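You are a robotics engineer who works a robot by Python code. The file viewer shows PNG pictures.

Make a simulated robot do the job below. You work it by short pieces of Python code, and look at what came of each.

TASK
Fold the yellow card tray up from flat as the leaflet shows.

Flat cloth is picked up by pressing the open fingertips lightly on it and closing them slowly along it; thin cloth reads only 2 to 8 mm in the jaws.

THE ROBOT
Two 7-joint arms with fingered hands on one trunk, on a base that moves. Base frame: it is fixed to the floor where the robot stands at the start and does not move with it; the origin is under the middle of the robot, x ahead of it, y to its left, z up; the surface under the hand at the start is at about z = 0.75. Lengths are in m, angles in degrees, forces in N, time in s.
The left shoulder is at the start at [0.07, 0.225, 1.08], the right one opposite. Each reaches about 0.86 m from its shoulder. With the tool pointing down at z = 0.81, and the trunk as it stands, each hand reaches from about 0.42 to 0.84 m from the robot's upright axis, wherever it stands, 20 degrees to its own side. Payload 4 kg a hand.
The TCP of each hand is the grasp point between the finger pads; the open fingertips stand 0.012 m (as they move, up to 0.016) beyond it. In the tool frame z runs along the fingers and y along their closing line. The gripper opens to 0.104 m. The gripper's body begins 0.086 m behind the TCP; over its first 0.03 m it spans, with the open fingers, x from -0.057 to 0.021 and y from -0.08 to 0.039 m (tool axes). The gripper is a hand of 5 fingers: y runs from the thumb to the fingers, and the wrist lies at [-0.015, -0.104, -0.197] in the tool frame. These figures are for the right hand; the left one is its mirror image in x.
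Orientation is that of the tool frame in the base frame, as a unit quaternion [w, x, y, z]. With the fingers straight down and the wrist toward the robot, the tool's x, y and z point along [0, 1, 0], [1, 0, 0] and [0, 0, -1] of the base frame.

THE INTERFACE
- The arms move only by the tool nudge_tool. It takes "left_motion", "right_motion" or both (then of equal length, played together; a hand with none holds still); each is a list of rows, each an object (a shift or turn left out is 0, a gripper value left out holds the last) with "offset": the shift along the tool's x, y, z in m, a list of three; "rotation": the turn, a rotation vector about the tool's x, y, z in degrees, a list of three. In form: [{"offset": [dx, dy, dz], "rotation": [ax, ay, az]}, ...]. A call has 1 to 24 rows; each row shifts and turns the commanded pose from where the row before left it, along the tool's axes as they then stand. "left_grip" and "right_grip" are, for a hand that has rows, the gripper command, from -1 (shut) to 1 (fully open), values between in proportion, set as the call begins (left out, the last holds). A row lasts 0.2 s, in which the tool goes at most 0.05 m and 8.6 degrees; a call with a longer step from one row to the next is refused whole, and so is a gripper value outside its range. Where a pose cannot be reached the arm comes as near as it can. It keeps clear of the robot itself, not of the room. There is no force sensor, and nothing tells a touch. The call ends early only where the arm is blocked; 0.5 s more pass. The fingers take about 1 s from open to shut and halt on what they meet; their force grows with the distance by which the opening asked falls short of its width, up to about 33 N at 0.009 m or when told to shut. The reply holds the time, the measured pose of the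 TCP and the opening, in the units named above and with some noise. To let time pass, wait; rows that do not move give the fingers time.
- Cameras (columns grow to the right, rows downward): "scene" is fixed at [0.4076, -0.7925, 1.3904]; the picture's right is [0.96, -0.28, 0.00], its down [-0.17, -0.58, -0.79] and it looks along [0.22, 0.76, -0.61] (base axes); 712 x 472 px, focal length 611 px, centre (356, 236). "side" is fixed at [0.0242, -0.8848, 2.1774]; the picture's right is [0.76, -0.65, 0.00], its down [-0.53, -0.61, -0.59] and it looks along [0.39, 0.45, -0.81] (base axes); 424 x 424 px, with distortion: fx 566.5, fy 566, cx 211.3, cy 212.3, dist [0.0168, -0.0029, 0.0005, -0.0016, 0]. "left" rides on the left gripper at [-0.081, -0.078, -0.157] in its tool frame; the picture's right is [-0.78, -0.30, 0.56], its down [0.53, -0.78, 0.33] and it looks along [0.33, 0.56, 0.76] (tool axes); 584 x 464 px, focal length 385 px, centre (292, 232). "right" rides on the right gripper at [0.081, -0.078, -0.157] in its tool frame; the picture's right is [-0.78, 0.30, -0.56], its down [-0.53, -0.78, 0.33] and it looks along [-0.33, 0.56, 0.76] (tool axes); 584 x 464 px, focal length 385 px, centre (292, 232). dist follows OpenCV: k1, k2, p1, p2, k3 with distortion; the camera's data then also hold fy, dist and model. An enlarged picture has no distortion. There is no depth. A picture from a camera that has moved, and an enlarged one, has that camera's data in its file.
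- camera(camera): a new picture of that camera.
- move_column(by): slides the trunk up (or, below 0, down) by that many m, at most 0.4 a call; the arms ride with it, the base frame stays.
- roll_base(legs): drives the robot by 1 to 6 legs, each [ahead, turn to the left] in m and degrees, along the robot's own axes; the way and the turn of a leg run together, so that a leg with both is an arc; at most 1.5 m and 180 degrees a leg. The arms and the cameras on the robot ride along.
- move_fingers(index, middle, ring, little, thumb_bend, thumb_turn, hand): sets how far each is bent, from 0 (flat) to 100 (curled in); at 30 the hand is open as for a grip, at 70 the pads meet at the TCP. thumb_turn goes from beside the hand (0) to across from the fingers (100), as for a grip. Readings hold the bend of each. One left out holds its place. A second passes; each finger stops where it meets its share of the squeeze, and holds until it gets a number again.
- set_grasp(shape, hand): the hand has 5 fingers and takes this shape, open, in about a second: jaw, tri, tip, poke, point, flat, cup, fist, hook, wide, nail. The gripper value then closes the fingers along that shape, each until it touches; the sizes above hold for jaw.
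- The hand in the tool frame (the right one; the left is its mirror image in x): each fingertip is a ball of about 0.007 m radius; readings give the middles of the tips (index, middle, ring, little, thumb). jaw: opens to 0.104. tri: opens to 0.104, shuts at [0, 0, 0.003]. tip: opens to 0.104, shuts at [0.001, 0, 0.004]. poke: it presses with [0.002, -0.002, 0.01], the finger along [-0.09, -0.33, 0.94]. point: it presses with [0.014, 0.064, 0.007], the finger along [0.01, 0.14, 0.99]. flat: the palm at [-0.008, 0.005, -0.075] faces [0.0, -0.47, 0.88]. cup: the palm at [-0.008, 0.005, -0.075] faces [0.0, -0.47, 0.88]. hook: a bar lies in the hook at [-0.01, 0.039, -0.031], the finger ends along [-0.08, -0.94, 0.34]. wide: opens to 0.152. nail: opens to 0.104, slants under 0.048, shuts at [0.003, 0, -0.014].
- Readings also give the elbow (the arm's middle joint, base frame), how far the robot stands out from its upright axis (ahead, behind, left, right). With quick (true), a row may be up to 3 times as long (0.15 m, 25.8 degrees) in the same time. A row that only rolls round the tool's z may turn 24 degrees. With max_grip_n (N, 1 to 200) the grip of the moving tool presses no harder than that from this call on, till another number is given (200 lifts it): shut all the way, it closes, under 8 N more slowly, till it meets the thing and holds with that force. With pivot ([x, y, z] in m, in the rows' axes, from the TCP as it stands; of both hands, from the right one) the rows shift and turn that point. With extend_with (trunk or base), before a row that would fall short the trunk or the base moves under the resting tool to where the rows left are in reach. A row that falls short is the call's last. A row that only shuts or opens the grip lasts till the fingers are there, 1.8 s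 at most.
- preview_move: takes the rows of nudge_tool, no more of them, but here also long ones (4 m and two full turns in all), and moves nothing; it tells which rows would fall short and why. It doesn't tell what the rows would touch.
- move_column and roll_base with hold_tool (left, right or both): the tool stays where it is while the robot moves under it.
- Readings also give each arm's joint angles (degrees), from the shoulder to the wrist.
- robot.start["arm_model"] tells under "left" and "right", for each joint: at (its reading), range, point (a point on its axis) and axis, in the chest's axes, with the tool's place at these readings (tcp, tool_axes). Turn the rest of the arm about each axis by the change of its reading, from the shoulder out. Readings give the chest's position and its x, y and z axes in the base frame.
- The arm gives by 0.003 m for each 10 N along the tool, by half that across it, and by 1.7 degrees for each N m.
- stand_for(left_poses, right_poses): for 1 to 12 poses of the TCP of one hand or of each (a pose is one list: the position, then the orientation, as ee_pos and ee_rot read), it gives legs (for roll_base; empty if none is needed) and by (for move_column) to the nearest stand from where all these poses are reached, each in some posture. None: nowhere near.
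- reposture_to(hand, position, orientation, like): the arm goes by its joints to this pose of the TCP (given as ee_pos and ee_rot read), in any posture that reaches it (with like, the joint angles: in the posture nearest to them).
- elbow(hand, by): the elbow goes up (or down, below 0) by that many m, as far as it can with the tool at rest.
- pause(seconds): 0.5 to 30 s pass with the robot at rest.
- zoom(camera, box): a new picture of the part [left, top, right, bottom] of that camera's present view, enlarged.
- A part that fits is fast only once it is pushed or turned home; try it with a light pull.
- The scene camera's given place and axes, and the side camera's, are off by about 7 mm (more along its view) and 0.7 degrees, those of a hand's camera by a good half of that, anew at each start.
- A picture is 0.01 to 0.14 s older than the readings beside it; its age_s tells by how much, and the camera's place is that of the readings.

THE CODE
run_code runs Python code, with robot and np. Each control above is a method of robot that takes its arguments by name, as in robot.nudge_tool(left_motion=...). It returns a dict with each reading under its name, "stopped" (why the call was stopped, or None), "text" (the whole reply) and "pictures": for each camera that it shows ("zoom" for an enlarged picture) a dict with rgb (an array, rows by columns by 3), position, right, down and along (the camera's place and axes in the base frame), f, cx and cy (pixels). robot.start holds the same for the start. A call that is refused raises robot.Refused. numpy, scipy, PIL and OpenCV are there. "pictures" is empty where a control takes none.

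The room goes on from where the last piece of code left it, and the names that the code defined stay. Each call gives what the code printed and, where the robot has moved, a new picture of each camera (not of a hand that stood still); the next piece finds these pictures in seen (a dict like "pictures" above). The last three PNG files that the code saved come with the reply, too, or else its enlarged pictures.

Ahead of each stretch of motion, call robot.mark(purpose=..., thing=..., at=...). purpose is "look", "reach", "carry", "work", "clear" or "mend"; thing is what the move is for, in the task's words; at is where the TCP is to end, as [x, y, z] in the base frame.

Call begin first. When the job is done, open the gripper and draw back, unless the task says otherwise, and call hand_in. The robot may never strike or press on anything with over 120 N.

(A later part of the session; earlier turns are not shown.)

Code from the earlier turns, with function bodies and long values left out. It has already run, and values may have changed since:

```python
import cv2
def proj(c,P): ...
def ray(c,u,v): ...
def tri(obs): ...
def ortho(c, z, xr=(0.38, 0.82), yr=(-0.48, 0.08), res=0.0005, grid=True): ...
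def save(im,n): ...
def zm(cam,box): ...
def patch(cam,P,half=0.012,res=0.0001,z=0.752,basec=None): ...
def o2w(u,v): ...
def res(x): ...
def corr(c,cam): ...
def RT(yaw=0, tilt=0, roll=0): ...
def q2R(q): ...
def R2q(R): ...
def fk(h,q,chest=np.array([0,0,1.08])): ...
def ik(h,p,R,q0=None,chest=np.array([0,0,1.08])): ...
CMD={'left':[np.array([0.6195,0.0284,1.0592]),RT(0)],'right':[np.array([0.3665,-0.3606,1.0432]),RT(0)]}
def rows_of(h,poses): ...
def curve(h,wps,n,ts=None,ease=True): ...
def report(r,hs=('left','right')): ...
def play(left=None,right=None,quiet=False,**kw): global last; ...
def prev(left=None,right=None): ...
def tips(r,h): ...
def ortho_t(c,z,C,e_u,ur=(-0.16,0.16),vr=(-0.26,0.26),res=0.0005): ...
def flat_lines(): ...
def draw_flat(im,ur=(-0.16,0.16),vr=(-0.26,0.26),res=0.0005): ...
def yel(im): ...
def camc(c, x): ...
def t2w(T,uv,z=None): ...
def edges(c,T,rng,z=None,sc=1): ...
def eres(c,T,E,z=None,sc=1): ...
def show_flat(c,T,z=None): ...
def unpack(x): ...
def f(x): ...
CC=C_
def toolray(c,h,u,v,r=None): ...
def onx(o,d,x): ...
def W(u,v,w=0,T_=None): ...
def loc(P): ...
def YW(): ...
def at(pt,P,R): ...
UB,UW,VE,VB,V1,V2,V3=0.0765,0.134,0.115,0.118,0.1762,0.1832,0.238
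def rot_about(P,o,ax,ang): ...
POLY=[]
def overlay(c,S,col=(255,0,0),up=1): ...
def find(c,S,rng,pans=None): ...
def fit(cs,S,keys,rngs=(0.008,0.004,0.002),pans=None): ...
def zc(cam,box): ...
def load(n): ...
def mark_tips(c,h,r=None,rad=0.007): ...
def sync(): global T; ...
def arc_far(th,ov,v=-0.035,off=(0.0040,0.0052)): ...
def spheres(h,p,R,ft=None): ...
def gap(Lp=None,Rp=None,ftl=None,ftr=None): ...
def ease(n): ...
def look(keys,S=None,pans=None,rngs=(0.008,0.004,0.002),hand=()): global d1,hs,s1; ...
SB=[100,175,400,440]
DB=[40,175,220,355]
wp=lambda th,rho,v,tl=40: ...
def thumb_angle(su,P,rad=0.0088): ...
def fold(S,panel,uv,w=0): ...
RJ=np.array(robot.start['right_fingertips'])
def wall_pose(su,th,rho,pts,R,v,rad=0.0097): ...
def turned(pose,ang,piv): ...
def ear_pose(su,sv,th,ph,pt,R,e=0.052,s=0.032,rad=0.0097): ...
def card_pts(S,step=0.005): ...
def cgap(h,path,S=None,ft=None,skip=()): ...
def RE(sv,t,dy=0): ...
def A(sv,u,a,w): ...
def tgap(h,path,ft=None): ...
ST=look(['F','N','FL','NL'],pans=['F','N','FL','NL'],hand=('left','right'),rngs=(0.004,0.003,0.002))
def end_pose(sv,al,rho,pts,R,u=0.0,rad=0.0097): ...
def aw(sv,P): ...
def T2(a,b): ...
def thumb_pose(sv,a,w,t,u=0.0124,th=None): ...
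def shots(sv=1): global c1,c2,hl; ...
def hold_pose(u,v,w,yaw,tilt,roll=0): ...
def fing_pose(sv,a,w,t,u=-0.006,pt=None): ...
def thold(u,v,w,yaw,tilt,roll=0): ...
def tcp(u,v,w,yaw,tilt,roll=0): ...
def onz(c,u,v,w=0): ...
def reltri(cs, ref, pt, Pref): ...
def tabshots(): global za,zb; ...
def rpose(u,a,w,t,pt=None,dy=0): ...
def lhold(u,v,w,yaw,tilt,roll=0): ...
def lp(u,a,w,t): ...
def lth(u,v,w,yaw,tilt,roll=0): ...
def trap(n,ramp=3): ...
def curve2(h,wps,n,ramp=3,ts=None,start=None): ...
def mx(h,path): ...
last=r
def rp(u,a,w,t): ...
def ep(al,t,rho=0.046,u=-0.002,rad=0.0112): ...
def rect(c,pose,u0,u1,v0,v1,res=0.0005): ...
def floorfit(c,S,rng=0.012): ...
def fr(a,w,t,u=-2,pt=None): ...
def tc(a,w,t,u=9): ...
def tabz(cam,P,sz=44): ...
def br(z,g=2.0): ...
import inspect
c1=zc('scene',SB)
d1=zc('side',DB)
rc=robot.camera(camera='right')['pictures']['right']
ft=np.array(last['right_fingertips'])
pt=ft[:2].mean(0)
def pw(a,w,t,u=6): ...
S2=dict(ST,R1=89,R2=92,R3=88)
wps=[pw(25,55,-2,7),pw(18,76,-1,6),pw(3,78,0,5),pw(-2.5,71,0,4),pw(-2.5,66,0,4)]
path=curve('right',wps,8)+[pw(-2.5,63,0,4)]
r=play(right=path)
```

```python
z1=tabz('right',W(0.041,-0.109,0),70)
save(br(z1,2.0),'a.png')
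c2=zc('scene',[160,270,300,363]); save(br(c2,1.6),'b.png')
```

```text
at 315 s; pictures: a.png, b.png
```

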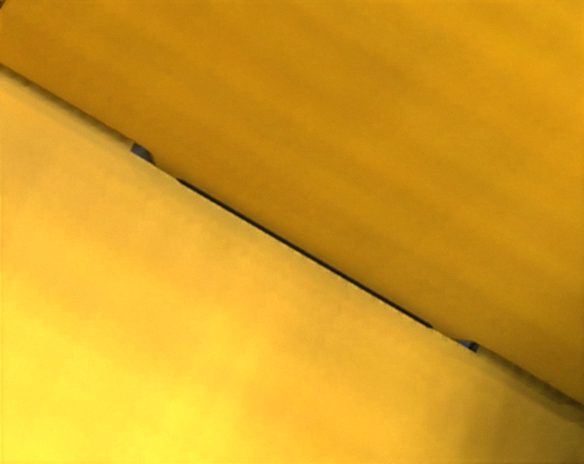

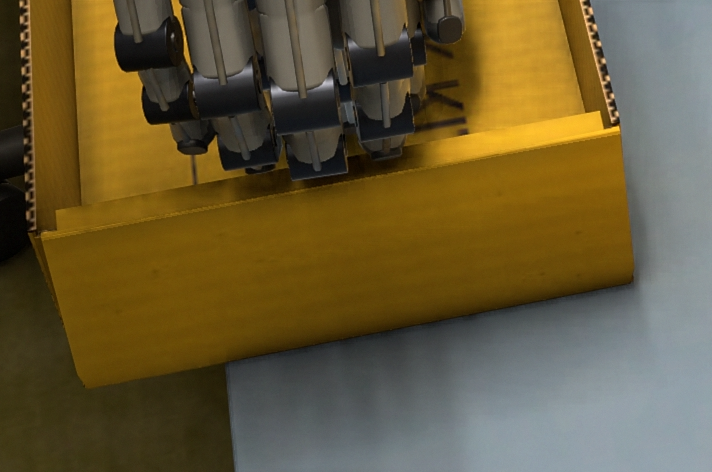

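```python
wps=[pw(-2.5,76,0,4),pw(6,98,0,2),pw(40,112,0,-4)]
path=curve('right',wps,6)
print(mx('right',path),gap(None,path),cgap('right',path,S2))
robot.mark(purpose='clear',thing='right end wall of the yellow card tray',at=[float(x) for x in path[-1][0]])
r=play(right=path)
z1=tabz('right',W(0.041,-0.109,0),70); z2=tabz('right',W(-0.041,-0.109,0),70)
save(np.hstack([br(z1,2.0),br(z2,2.0)]),'a.png')
c1=zc('scene',SB); save(br(c1,1.4),'b.png')
lf=zc('scene',[430,45,712,360]); save(br(lf,1.3),'c.png')
```

```text
(0.0, 16) [25 30 42 55 68 77] 4R3 17R3 30R1 40R1 46R3 45R3
t 316.3 stopped None
left [ 0.3959 -0.0057  0.7631] err mm [ 2.2 -1.4  9.1] deg [-1.4 -0.4  0.1] bend [30.0, 30.0, 30.0, 30.0, 38.0, 97.0] q [79.5, 22.5, -95.9, 75.1, 112.5, -49.8, -51.5]
right [ 0.3984 -0.1642  0.8673] err mm [2.2 2.3 0.1] deg [-0.  -0.1 -0.1] bend [57.0, 57.0, 57.0, 57.0, 58.0, 100.0] q [106.6, 17.4, -118.1, 84.4, 91.8, -102.5, 152.3]
at 317 s; pictures: scene, right, side, a.png, b.png, c.png
```

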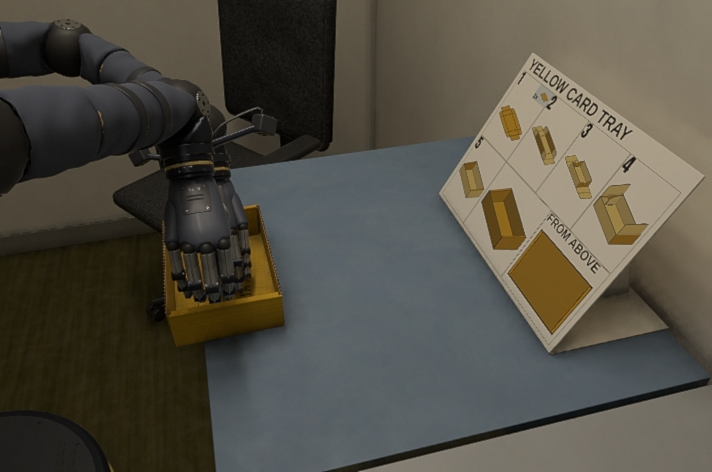

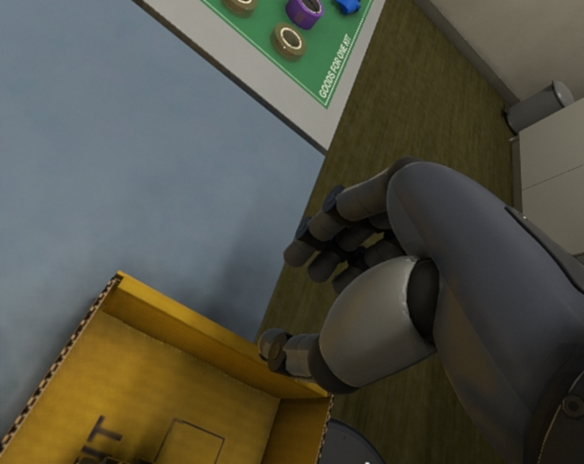

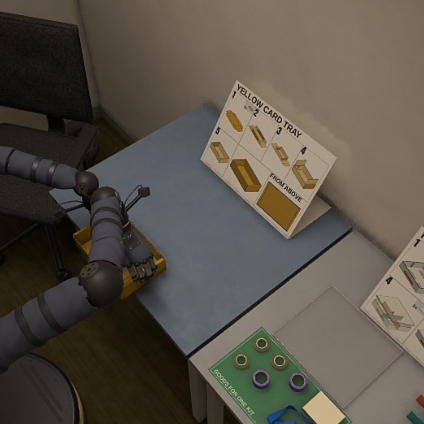

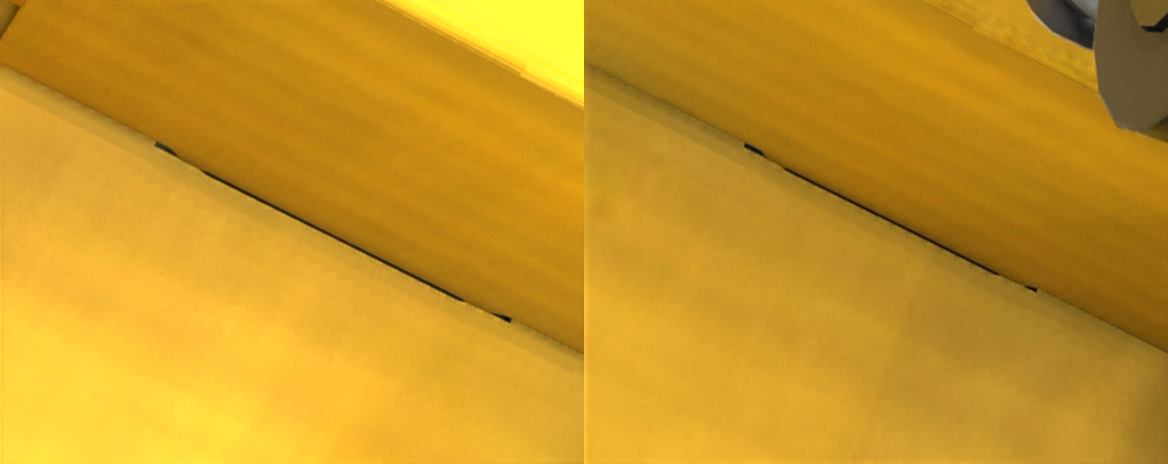

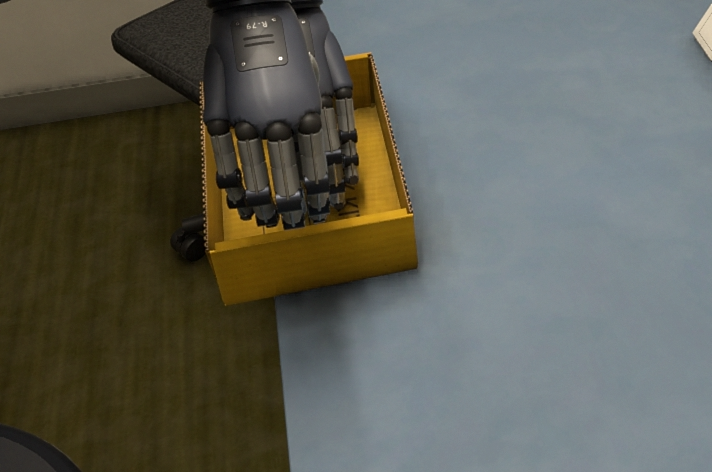

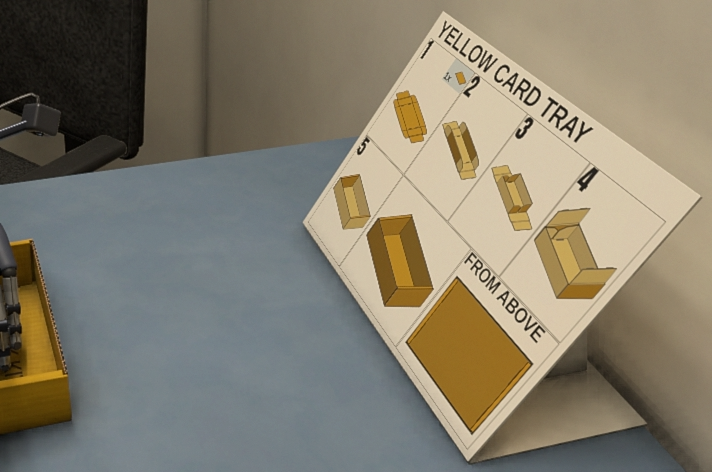

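```python
pL,RL=CMD['left']; pR,RR=CMD['right']
Lp=curve('left',[(pL+np.array([0.004,0,0.002]),RL),(pL+np.array([0.078,0,0.0025]),RL)],13,ts=[0.1,1])
Rend=(np.array([0.335,-0.285,0.895]),RT(YW()-60,0))
Rp=curve('right',[Rend],10)
print(np.round(Rend[1],2),np.round(RR,2))
print(mx('left',Lp),mx('right',Rp),gap(Lp,Rp,None,RJ))
prev(left=Lp,right=Rp+[Rp[-1]]*3)
```

```text
[[ 0.88  0.48  0.  ]
 [ 0.48 -0.88  0.  ]
 [ 0.    0.   -1.  ]] [[ 1.   -0.02  0.  ]
 [-0.02 -1.   -0.  ]
 [ 0.    0.   -1.  ]]
(0.0, 9) (3.9, 18) [ 62  75  92 109 129 151 173 194 212 226 230 234 237]
every row is in reach
left fingertips at the last pose, as now bent (base frame): [[0.465, -0.063, 0.753], [0.482, -0.063, 0.752], [0.499, -0.064, 0.756], [0.514, -0.062, 0.775], [0.473, 0.052, 0.755]]
right fingertips at the last pose, as now bent (base frame): [[0.353, -0.301, 0.891], [0.338, -0.31, 0.891], [0.324, -0.317, 0.894], [0.312, -0.326, 0.907], [0.324, -0.261, 0.892]]
at 319 s; pictures: scene, side
```

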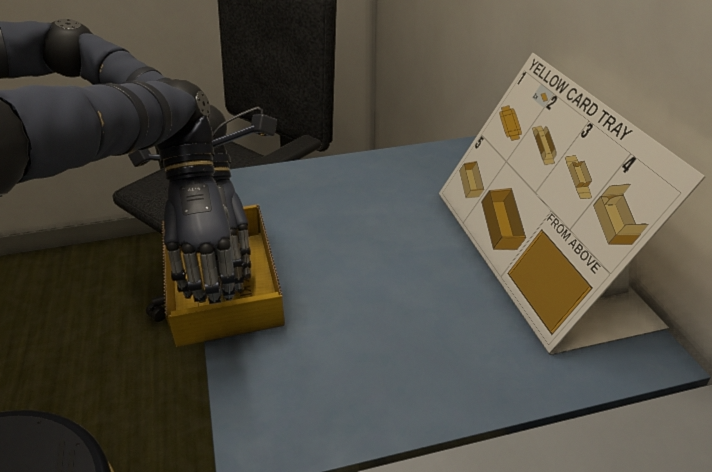

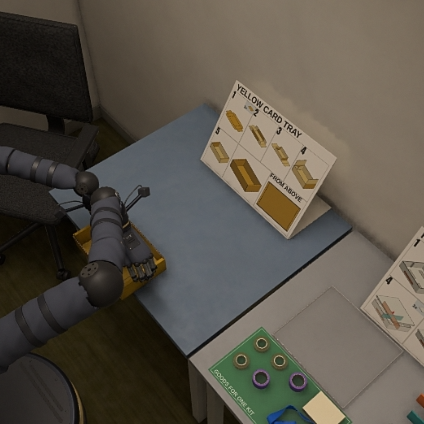

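```python
robot.mark(purpose='carry',thing='yellow card tray, slid fully onto the table',at=[float(x) for x in Lp[-1][0]])
r=play(left=Lp,right=Rp,right_grip=1.0)
ST0=dict(ST)
c1=zc('scene',[130,160,430,360]); save(br(c1,1.4),'a.png')
d1=zc('side',DB); save(br(d1,1.4),'b.png')
```

```text
t 322.3 stopped None
left [ 0.4728 -0.005   0.7624] err mm [ 1.1 -0.7  5.9] deg [-1.4 -0.2 -0.3] bend [30.0, 30.0, 30.0, 30.0, 38.0, 97.0] q [77.1, 10.0, -88.8, 45.1, 117.5, -61.6, -68.4]
right [ 0.3357 -0.2832  0.8953] err mm [0.7 1.8 0.3] deg [ 0.1 -0.2 -0.1] bend [33.0, 30.0, 30.0, 33.0, 30.0, 97.0] q [120.0, 46.6, -125.3, 118.6, 72.8, -92.8, 129.6]
at 323 s; pictures: scene, right, left, side, a.png, b.png
```

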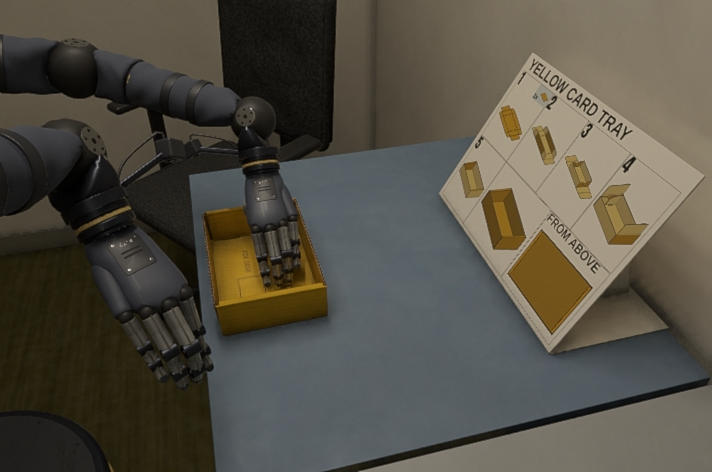

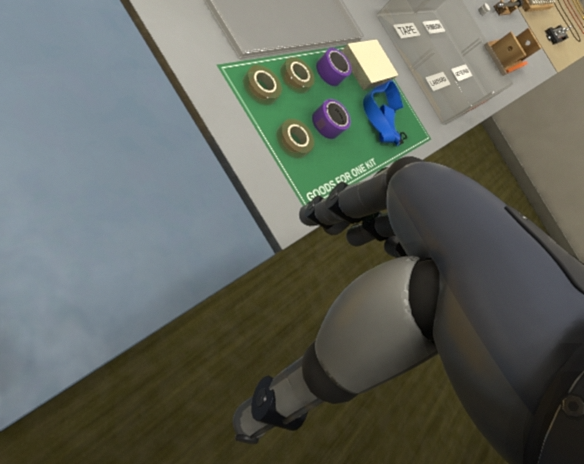

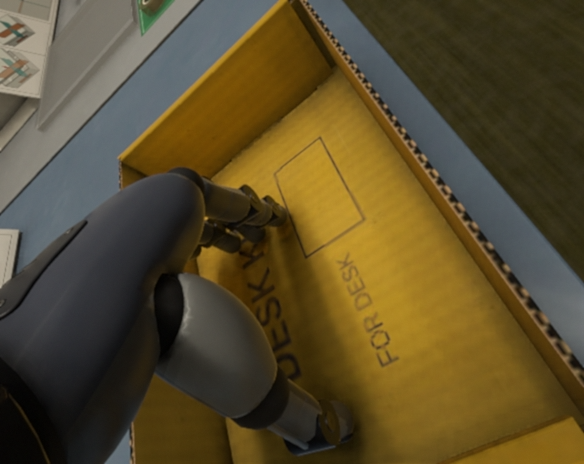

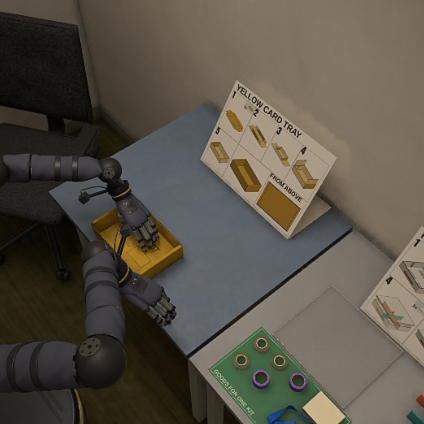

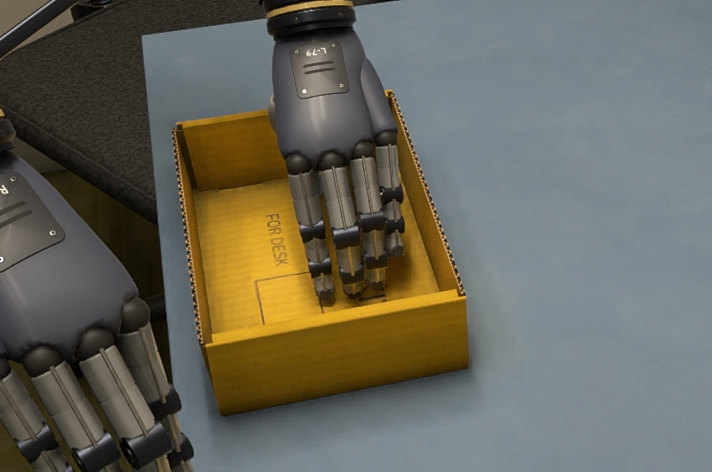

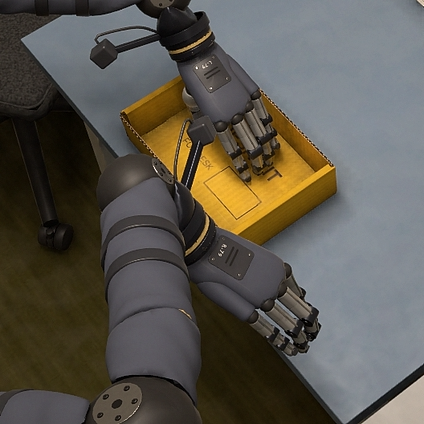

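```python
for x0 in (0.45,0.46,0.47):
    o=floorfit(d1,dict(ST,x=x0))
```

```text
ncc 0.09 {'x': 0.441, 'y': -0.0331, 'yaw': 0.4072}
ncc 0.16 {'x': 0.465, 'y': -0.0331, 'yaw': -1.0928}
ncc 0.16 {'x': 0.465, 'y': -0.0329, 'yaw': -0.8428}
at 323 s; pictures: none, as the robot has not moved
```

```python
S3=dict(S2,x=0.4645,y=-0.0335,yaw=-1.0)
save(overlay(c1,S3,up=2),'a.png'); save(overlay(d1,S3,up=2),'b.png')
```

```text
at 323 s; pictures: a.png, b.png
```

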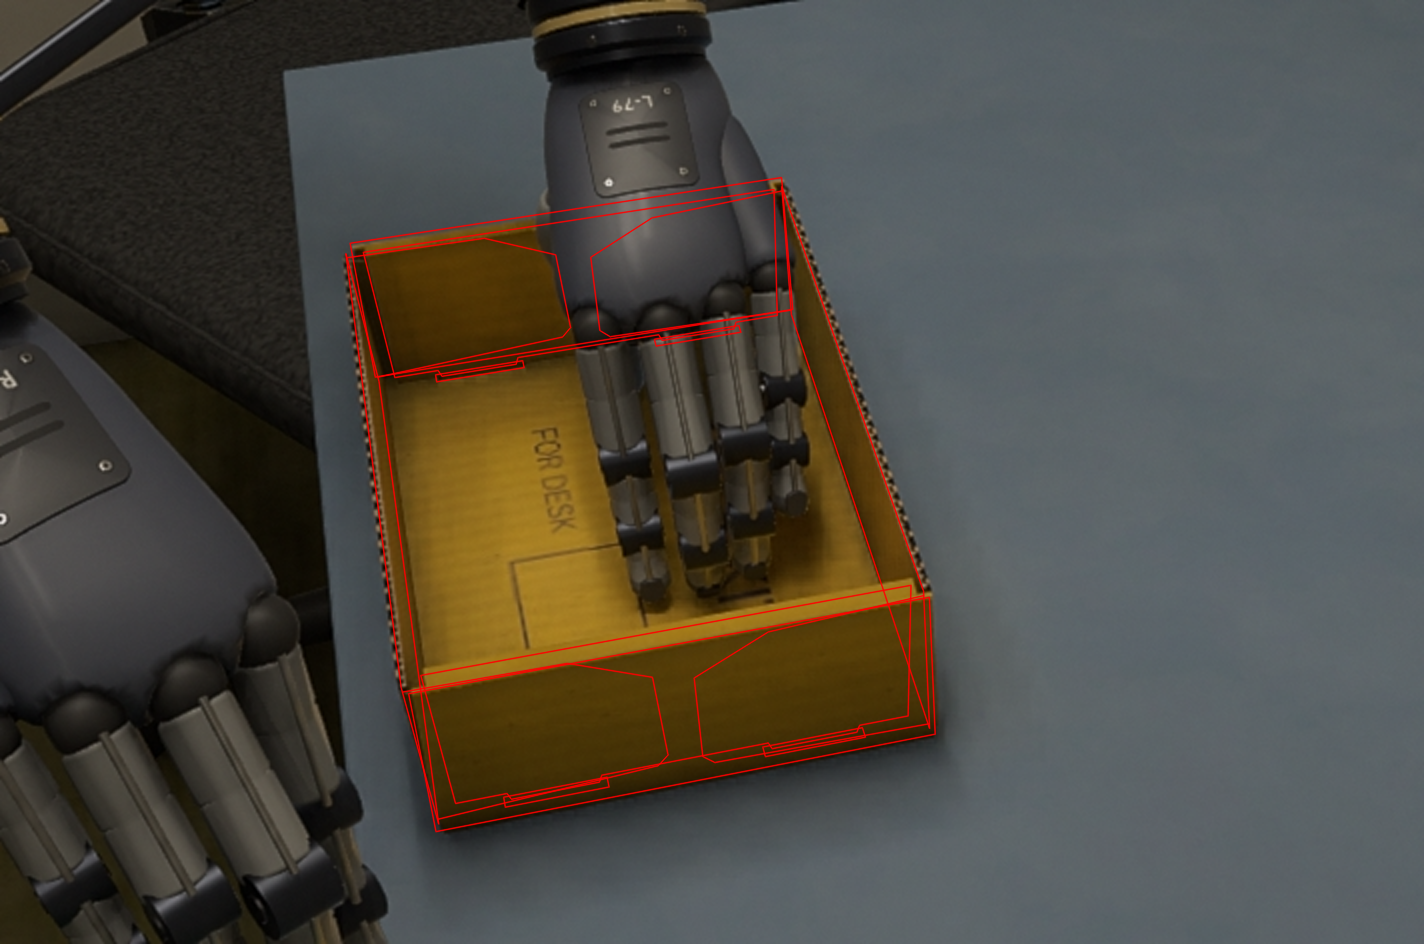

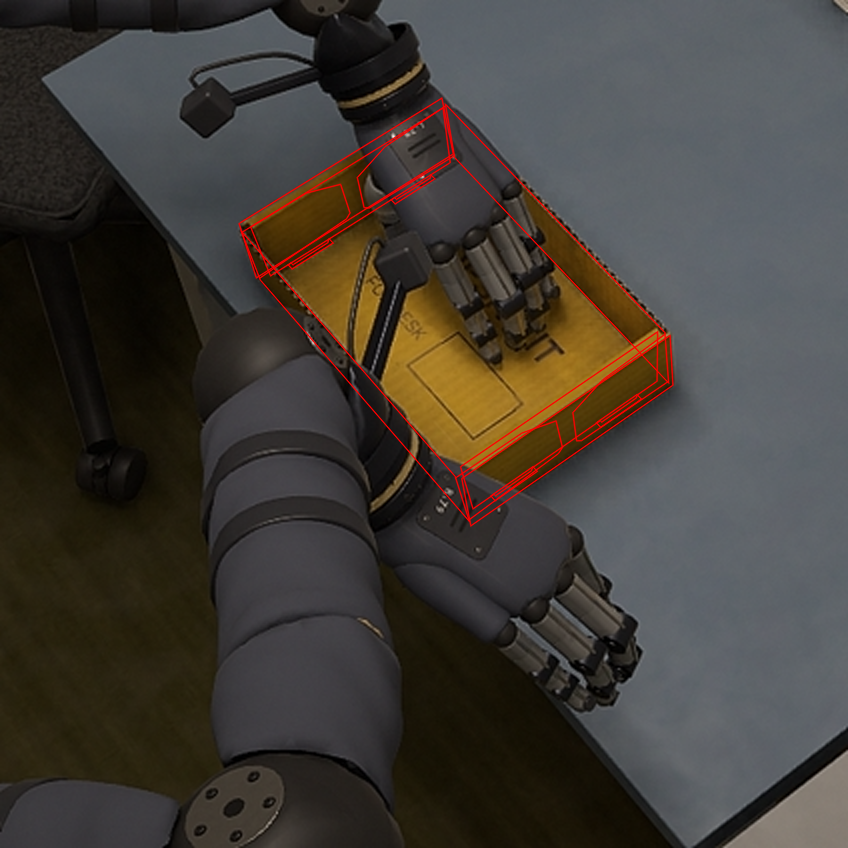

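```python
ST.update(x=S3['x'],y=S3['y'],yaw=S3['yaw']); sync()
pL,RL=CMD['left']
wps=[(pL+np.array([0,0,0.011]),RL),(pL+np.array([-0.008,-0.007,0.045]),RL),(pL+np.array([-0.02,-0.002,0.092]),RL),(np.array([0.41,0.05,0.888]),RT(YW()-82,0)),(np.array([0.345,0.15,0.90]),RT(YW()-70,0))]
Lp=curve('left',wps,14)
print(mx('left',Lp),gap(Lp,None)); print(cgap('left',Lp,S3))
prev(left=Lp)
```

```text
(2.9, 30) [234 223 205 189 174 168 174 183 195 208 223 237 250 260]
17L3 21L3 25L3 27L3 38L3 48L3 59L3 69L1 73N 75N 76N 76L3 77L1 78L1
every row is in reach
left fingertips at the last pose, as now bent (base frame): [[0.359, 0.093, 0.896], [0.375, 0.098, 0.895], [0.391, 0.103, 0.899], [0.405, 0.111, 0.918], [0.326, 0.202, 0.898]]
at 325 s; pictures: scene, side
```

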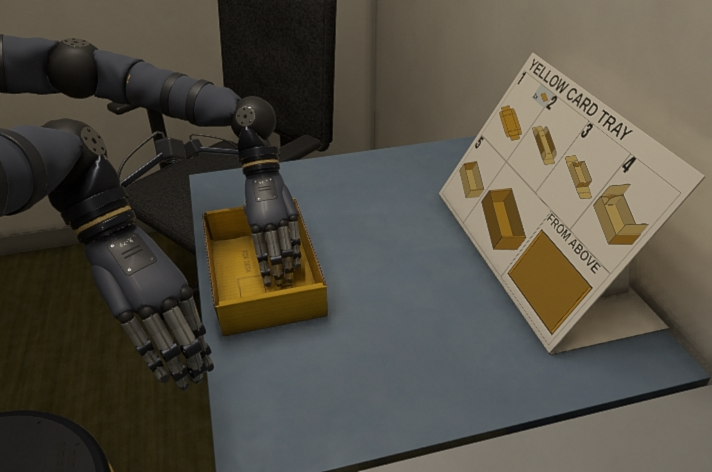

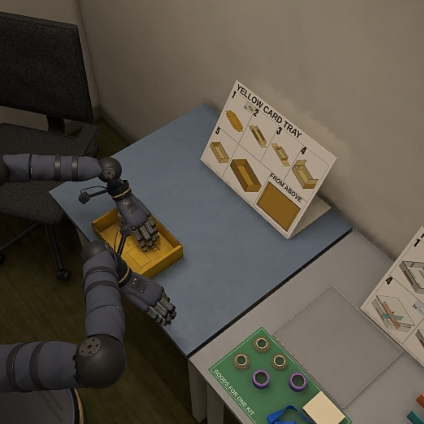

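```python
z1=tabz('left',W(-0.041,-0.109,0),76); z2=tabz('left',W(-0.041,0.109,0),110)
save(np.hstack([br(z1,2.0),br(z2,2.0)]),'a.png')
c2=zc('scene',[200,195,310,268]); save(br(c2,2.0),'b.png')
```

```text
at 327 s; pictures: a.png, b.png
```

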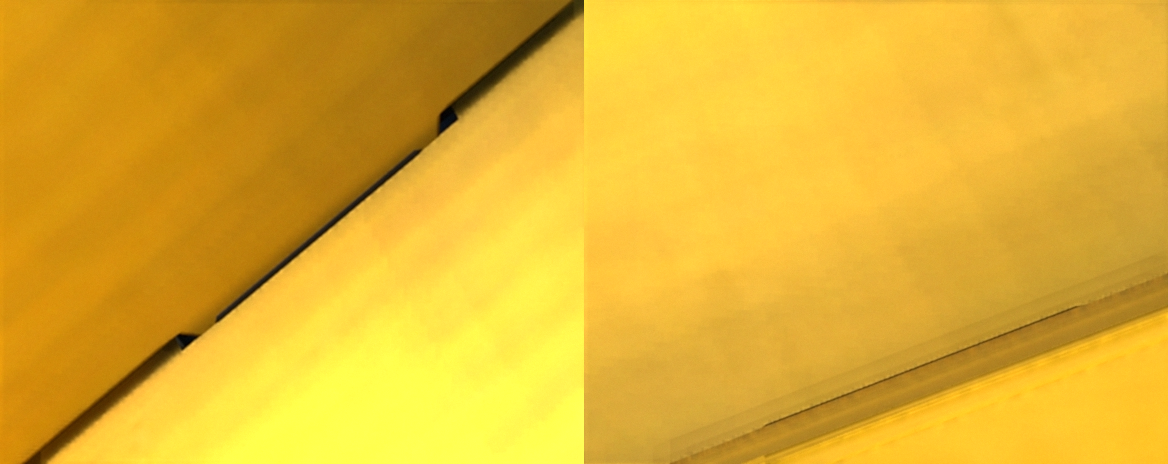

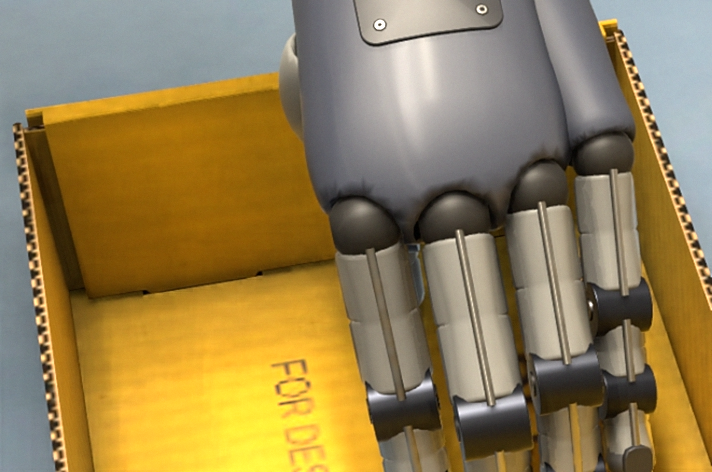

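```python
robot.mark(purpose='clear',thing='yellow card tray',at=[float(x) for x in Lp[-1][0]])
r=play(left=Lp,left_grip=1.0)
c1=zc('scene',[170,180,400,345]); save(br(c1,1.5),'a.png')
c2=zc('scene',[200,195,310,268]); save(br(c2,2.0),'b.png')
z1=tabz('left',W(-0.041,-0.109,0),70); z2=tabz('left',W(0.041,-0.109,0),70)
save(np.hstack([br(z1,2.0),br(z2,2.0)]),'c.png')
```

```text
t 330.5 stopped None
left [0.3443 0.1506 0.8982] err mm [-0.7  0.6 -1.8] deg [-0.2  0.1  0.1] bend [30.0, 30.0, 30.0, 30.0, 34.0, 97.0] q [95.9, 54.5, -95.9, 106.3, 107.9, -53.4, -24.9]
right [ 0.3365 -0.2837  0.8926] err mm [ 1.5  1.3 -2.4] deg [-0.1 -0.  -0.1] bend [33.0, 30.0, 30.0, 33.0, 30.0, 97.0] q [119.8, 46.6, -125.4, 118.6, 72.7, -92.7, 129.7]
at 330 s; pictures: scene, left, side, a.png, b.png, c.png
```

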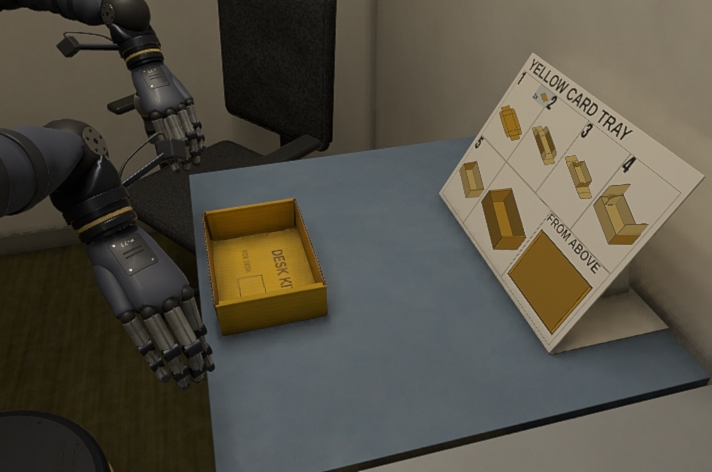

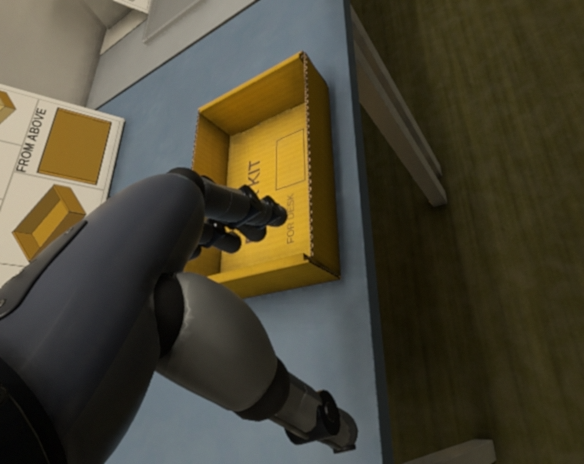

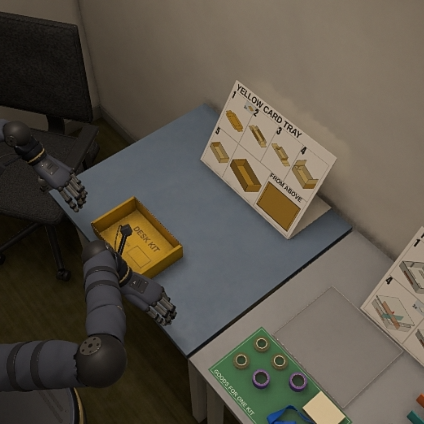

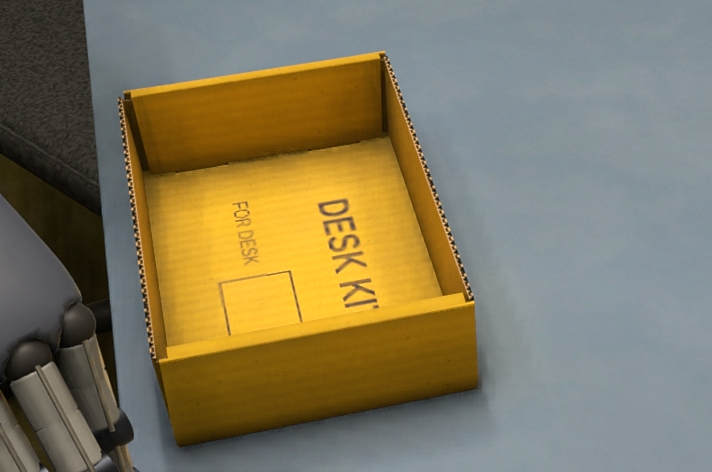

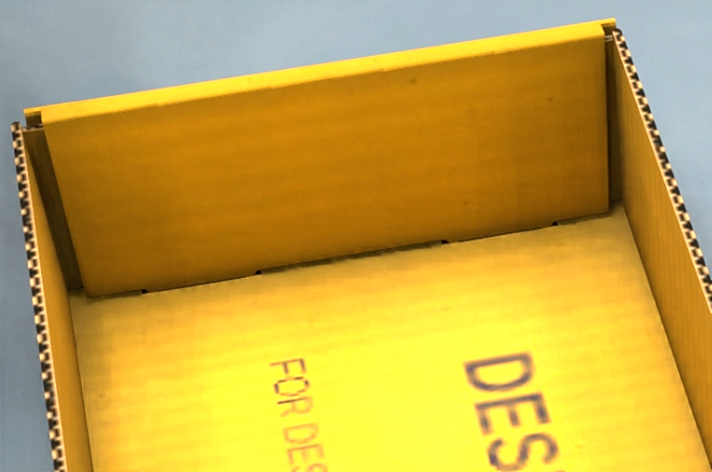

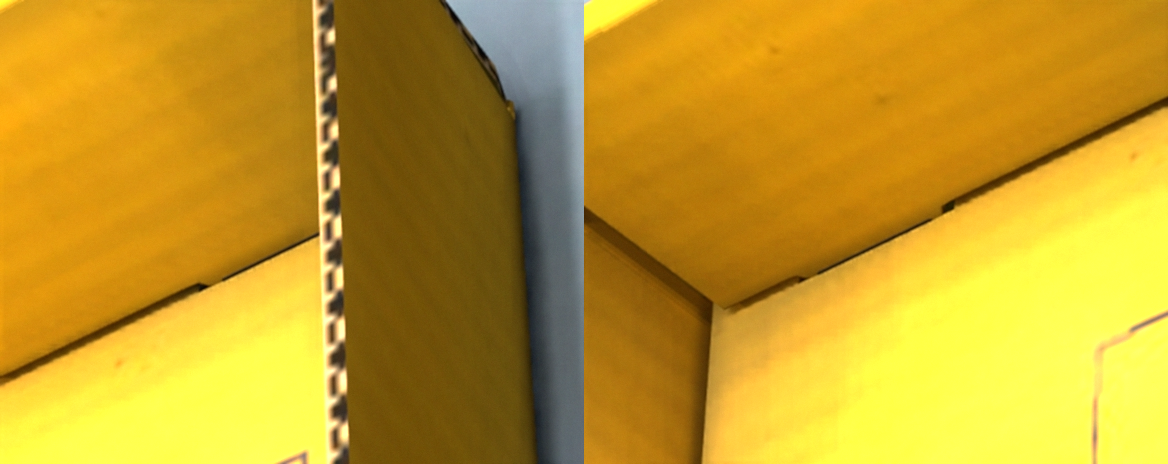

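```python
def pz(cam,P,w,h,CCk=None):
    c=robot.camera(camera=cam)['pictures'][cam]
    try: c=camc(c,CC[cam])
    except Exception as e: pass
    q=np.ravel(proj(c,P)); return zc(cam,[int(q[0]-w/2),int(q[1]-h/2),int(q[0]-w/2)+w,int(q[1]-h/2)+h])
a1=pz('scene',W(-0.041,0.109,0),48,32); a2=pz('scene',W(0.041,0.109,0),48,32)
save(np.hstack([br(a1,2.0),br(a2,2.0)]),'a.png')
b1=pz('left',W(0.0,-0.109,0.025),140,112); save(br(b1,1.6),'b.png')
c1=zc('scene',[170,180,400,345]); d1=zc('side',[75,180,205,310])
print(floorfit(zc('side',DB),S3))
save(np.hstack([cv2.resize(br(d1,1.5),(700,700)),cv2.resize(overlay(d1,S3,up=2),(700,700))]),'c.png')
```

```text
ncc 0.14 {'x': 0.4645, 'y': -0.032, 'yaw': -0.75}
{'x': np.float64(0.46451963439335703), 'y': np.float64(-0.032000128508638995), 'yaw': np.float64(-0.75), 'F': np.float64(89.7906239484703), 'N': np.float64(86.99582460884885), 'FL': 90, 'FR': 90, 'NL': 90, 'NR': 90, 'L1': 88, 'L2': 92, 'L3': 88, 'R1': 89, 'R2': 92, 'R3': 88, 'rx': np.float64(0.002123716748423328), 'ry': 0, 'z': 0}
at 330 s; pictures: a.png, b.png, c.png
```

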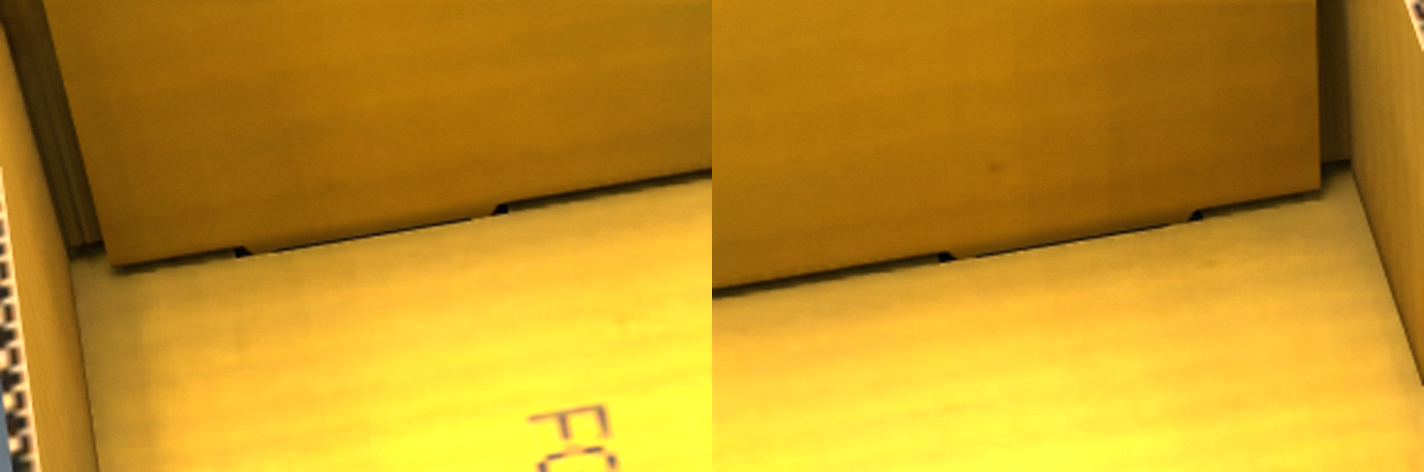

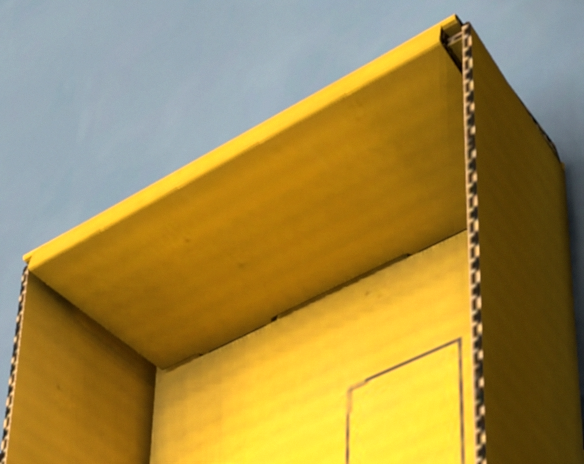

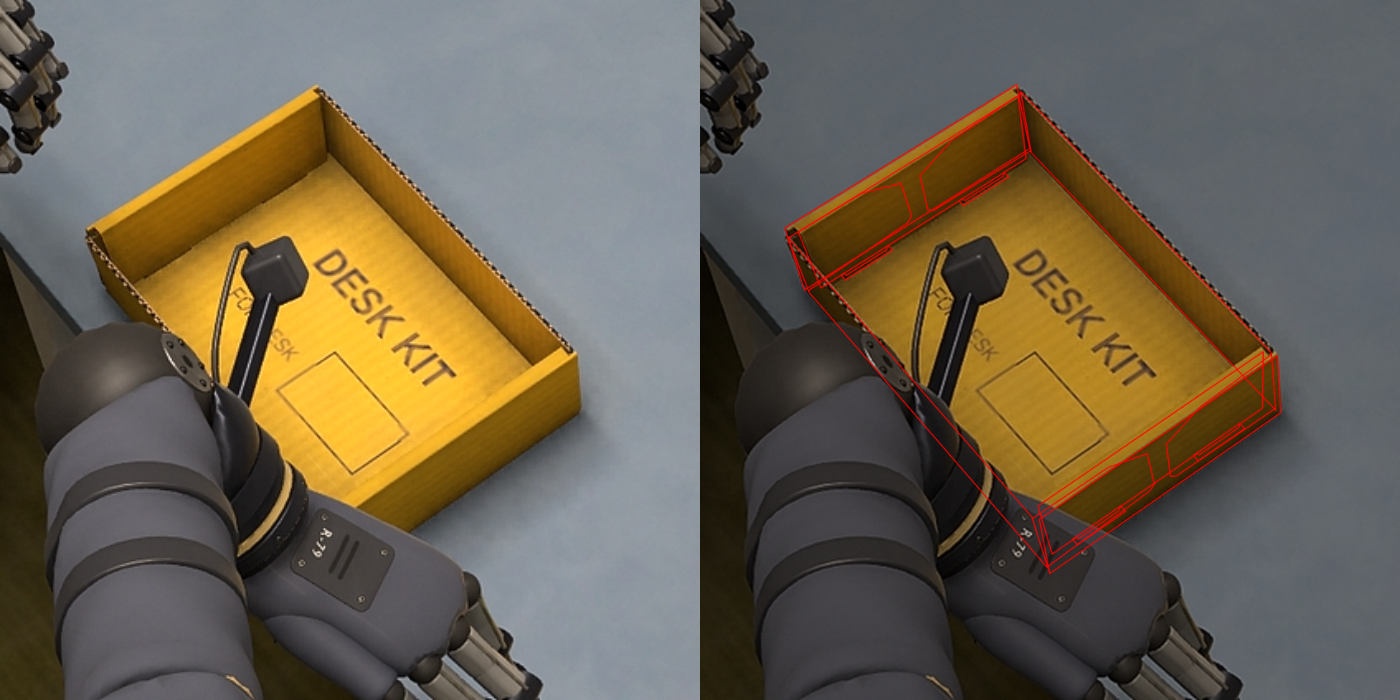

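```python
print(dict(VB=VB,V1=V1,V2=V2,V3=V3,UB=UB,UW=UW,VE=VE))
for pn,pl in POLY:
    if pn in('L3','B','base','L2','NL') or len(pn)==1 and pn not in 'FN': print(pn,np.round(np.array(pl)*1000,1).tolist())
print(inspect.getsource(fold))
import glob,os
print(sorted((os.path.basename(f)) for f in glob.glob('*.png')), os.getcwd())
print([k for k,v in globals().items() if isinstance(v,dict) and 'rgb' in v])
```

```text
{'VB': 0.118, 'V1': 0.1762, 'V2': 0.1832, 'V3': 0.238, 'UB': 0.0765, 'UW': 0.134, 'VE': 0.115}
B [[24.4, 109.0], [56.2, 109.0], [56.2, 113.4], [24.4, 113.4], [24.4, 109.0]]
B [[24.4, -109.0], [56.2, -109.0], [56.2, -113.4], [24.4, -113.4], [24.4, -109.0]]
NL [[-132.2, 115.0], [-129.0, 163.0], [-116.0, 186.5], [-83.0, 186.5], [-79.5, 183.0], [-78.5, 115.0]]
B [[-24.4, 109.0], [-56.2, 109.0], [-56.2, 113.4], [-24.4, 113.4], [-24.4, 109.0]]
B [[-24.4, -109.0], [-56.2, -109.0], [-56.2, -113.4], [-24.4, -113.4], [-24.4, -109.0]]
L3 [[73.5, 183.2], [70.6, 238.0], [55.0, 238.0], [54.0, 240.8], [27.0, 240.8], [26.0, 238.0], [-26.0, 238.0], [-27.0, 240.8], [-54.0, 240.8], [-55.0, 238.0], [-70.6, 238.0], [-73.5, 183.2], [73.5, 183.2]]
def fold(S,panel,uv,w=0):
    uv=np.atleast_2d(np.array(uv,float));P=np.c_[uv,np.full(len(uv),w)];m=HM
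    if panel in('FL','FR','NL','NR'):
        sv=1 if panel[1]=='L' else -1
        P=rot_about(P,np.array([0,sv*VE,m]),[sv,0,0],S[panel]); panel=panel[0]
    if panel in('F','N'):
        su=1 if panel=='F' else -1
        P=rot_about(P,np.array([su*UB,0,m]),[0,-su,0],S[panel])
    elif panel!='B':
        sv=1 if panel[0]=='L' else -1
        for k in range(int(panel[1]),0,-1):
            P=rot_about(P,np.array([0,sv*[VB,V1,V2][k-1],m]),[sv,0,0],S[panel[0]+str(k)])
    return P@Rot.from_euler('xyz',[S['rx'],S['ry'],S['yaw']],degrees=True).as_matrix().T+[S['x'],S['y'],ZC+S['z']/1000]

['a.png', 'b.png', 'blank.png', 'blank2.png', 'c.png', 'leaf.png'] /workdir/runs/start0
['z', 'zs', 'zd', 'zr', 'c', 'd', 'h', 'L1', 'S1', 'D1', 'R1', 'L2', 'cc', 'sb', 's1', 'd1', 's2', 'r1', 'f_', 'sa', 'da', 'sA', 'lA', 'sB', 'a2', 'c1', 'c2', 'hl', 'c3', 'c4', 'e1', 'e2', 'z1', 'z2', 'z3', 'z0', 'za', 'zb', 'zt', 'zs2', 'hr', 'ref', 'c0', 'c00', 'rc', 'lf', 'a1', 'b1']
at 330 s; pictures: none, as the robot has not moved
```

```python
p0=zc('scene',[190,190,340,290]); q0=zc('left',[180,40,340,168])
r=robot.pause(seconds=8)
p1=zc('scene',[190,190,340,290]); q1=zc('left',[180,40,340,168])
for a_,b_ in((p0,p1),(q0,q1)):
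    g0=cv2.cvtColor(a_['rgb'],cv2.COLOR_RGB2GRAY).astype(np.float32); g1=cv2.cvtColor(b_['rgb'],cv2.COLOR_RGB2GRAY).astype(np.float32)
    dd=np.abs(cv2.GaussianBlur(g0-g1*g0.mean()/g1.mean(),(0,0),1.5)); print(dd.mean(),dd.max(),cv2.phaseCorrelate(g0,g1)[0])
save(np.hstack([br(p0,1.5),br(p1,1.5)]),'a.png'); save(np.hstack([br(q0,1.5),br(q1,1.5)]),'b.png')
print(r['time_s'],r['left_opening'],r['right_opening'])
```

```text
0.22603725 3.203723 (0.0028914885980384497, 0.011547368102384326)
0.92539734 27.510056 (-1.0211685940675466, 0.5508224381073887)
338.5 0.0988 0.103
at 338 s; pictures: scene, side, a.png, b.png
```

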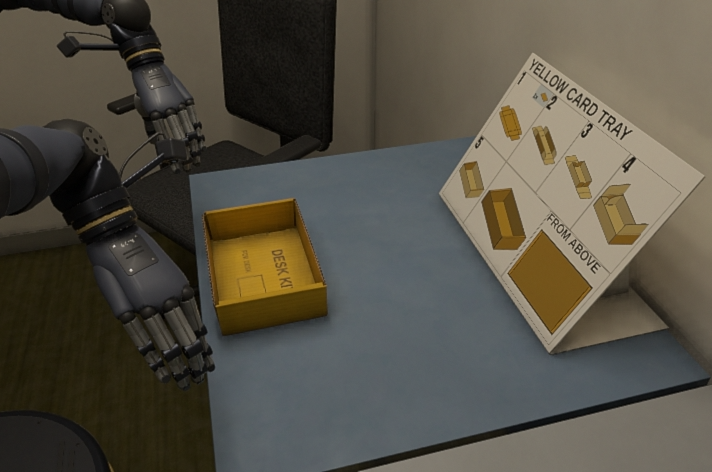

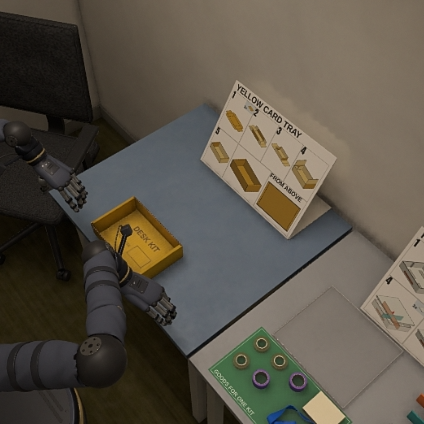

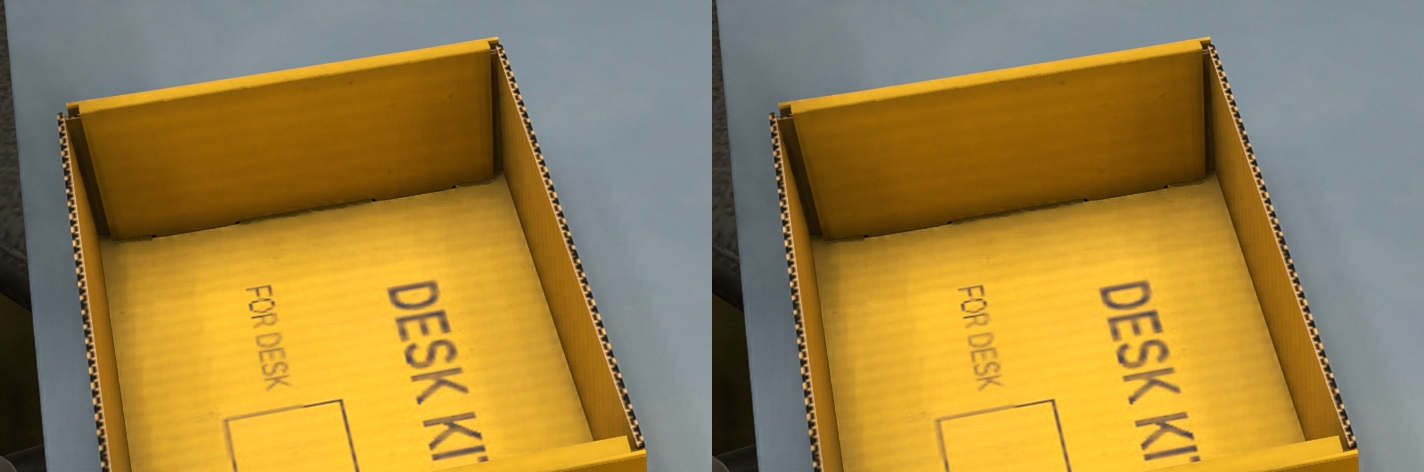

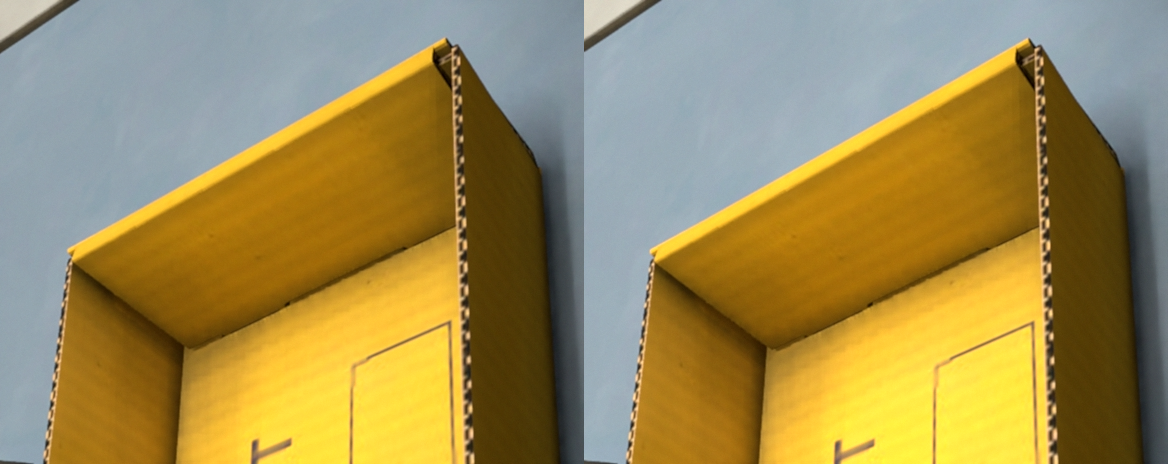

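Request:
hand_in()

```text
Handed in.
```

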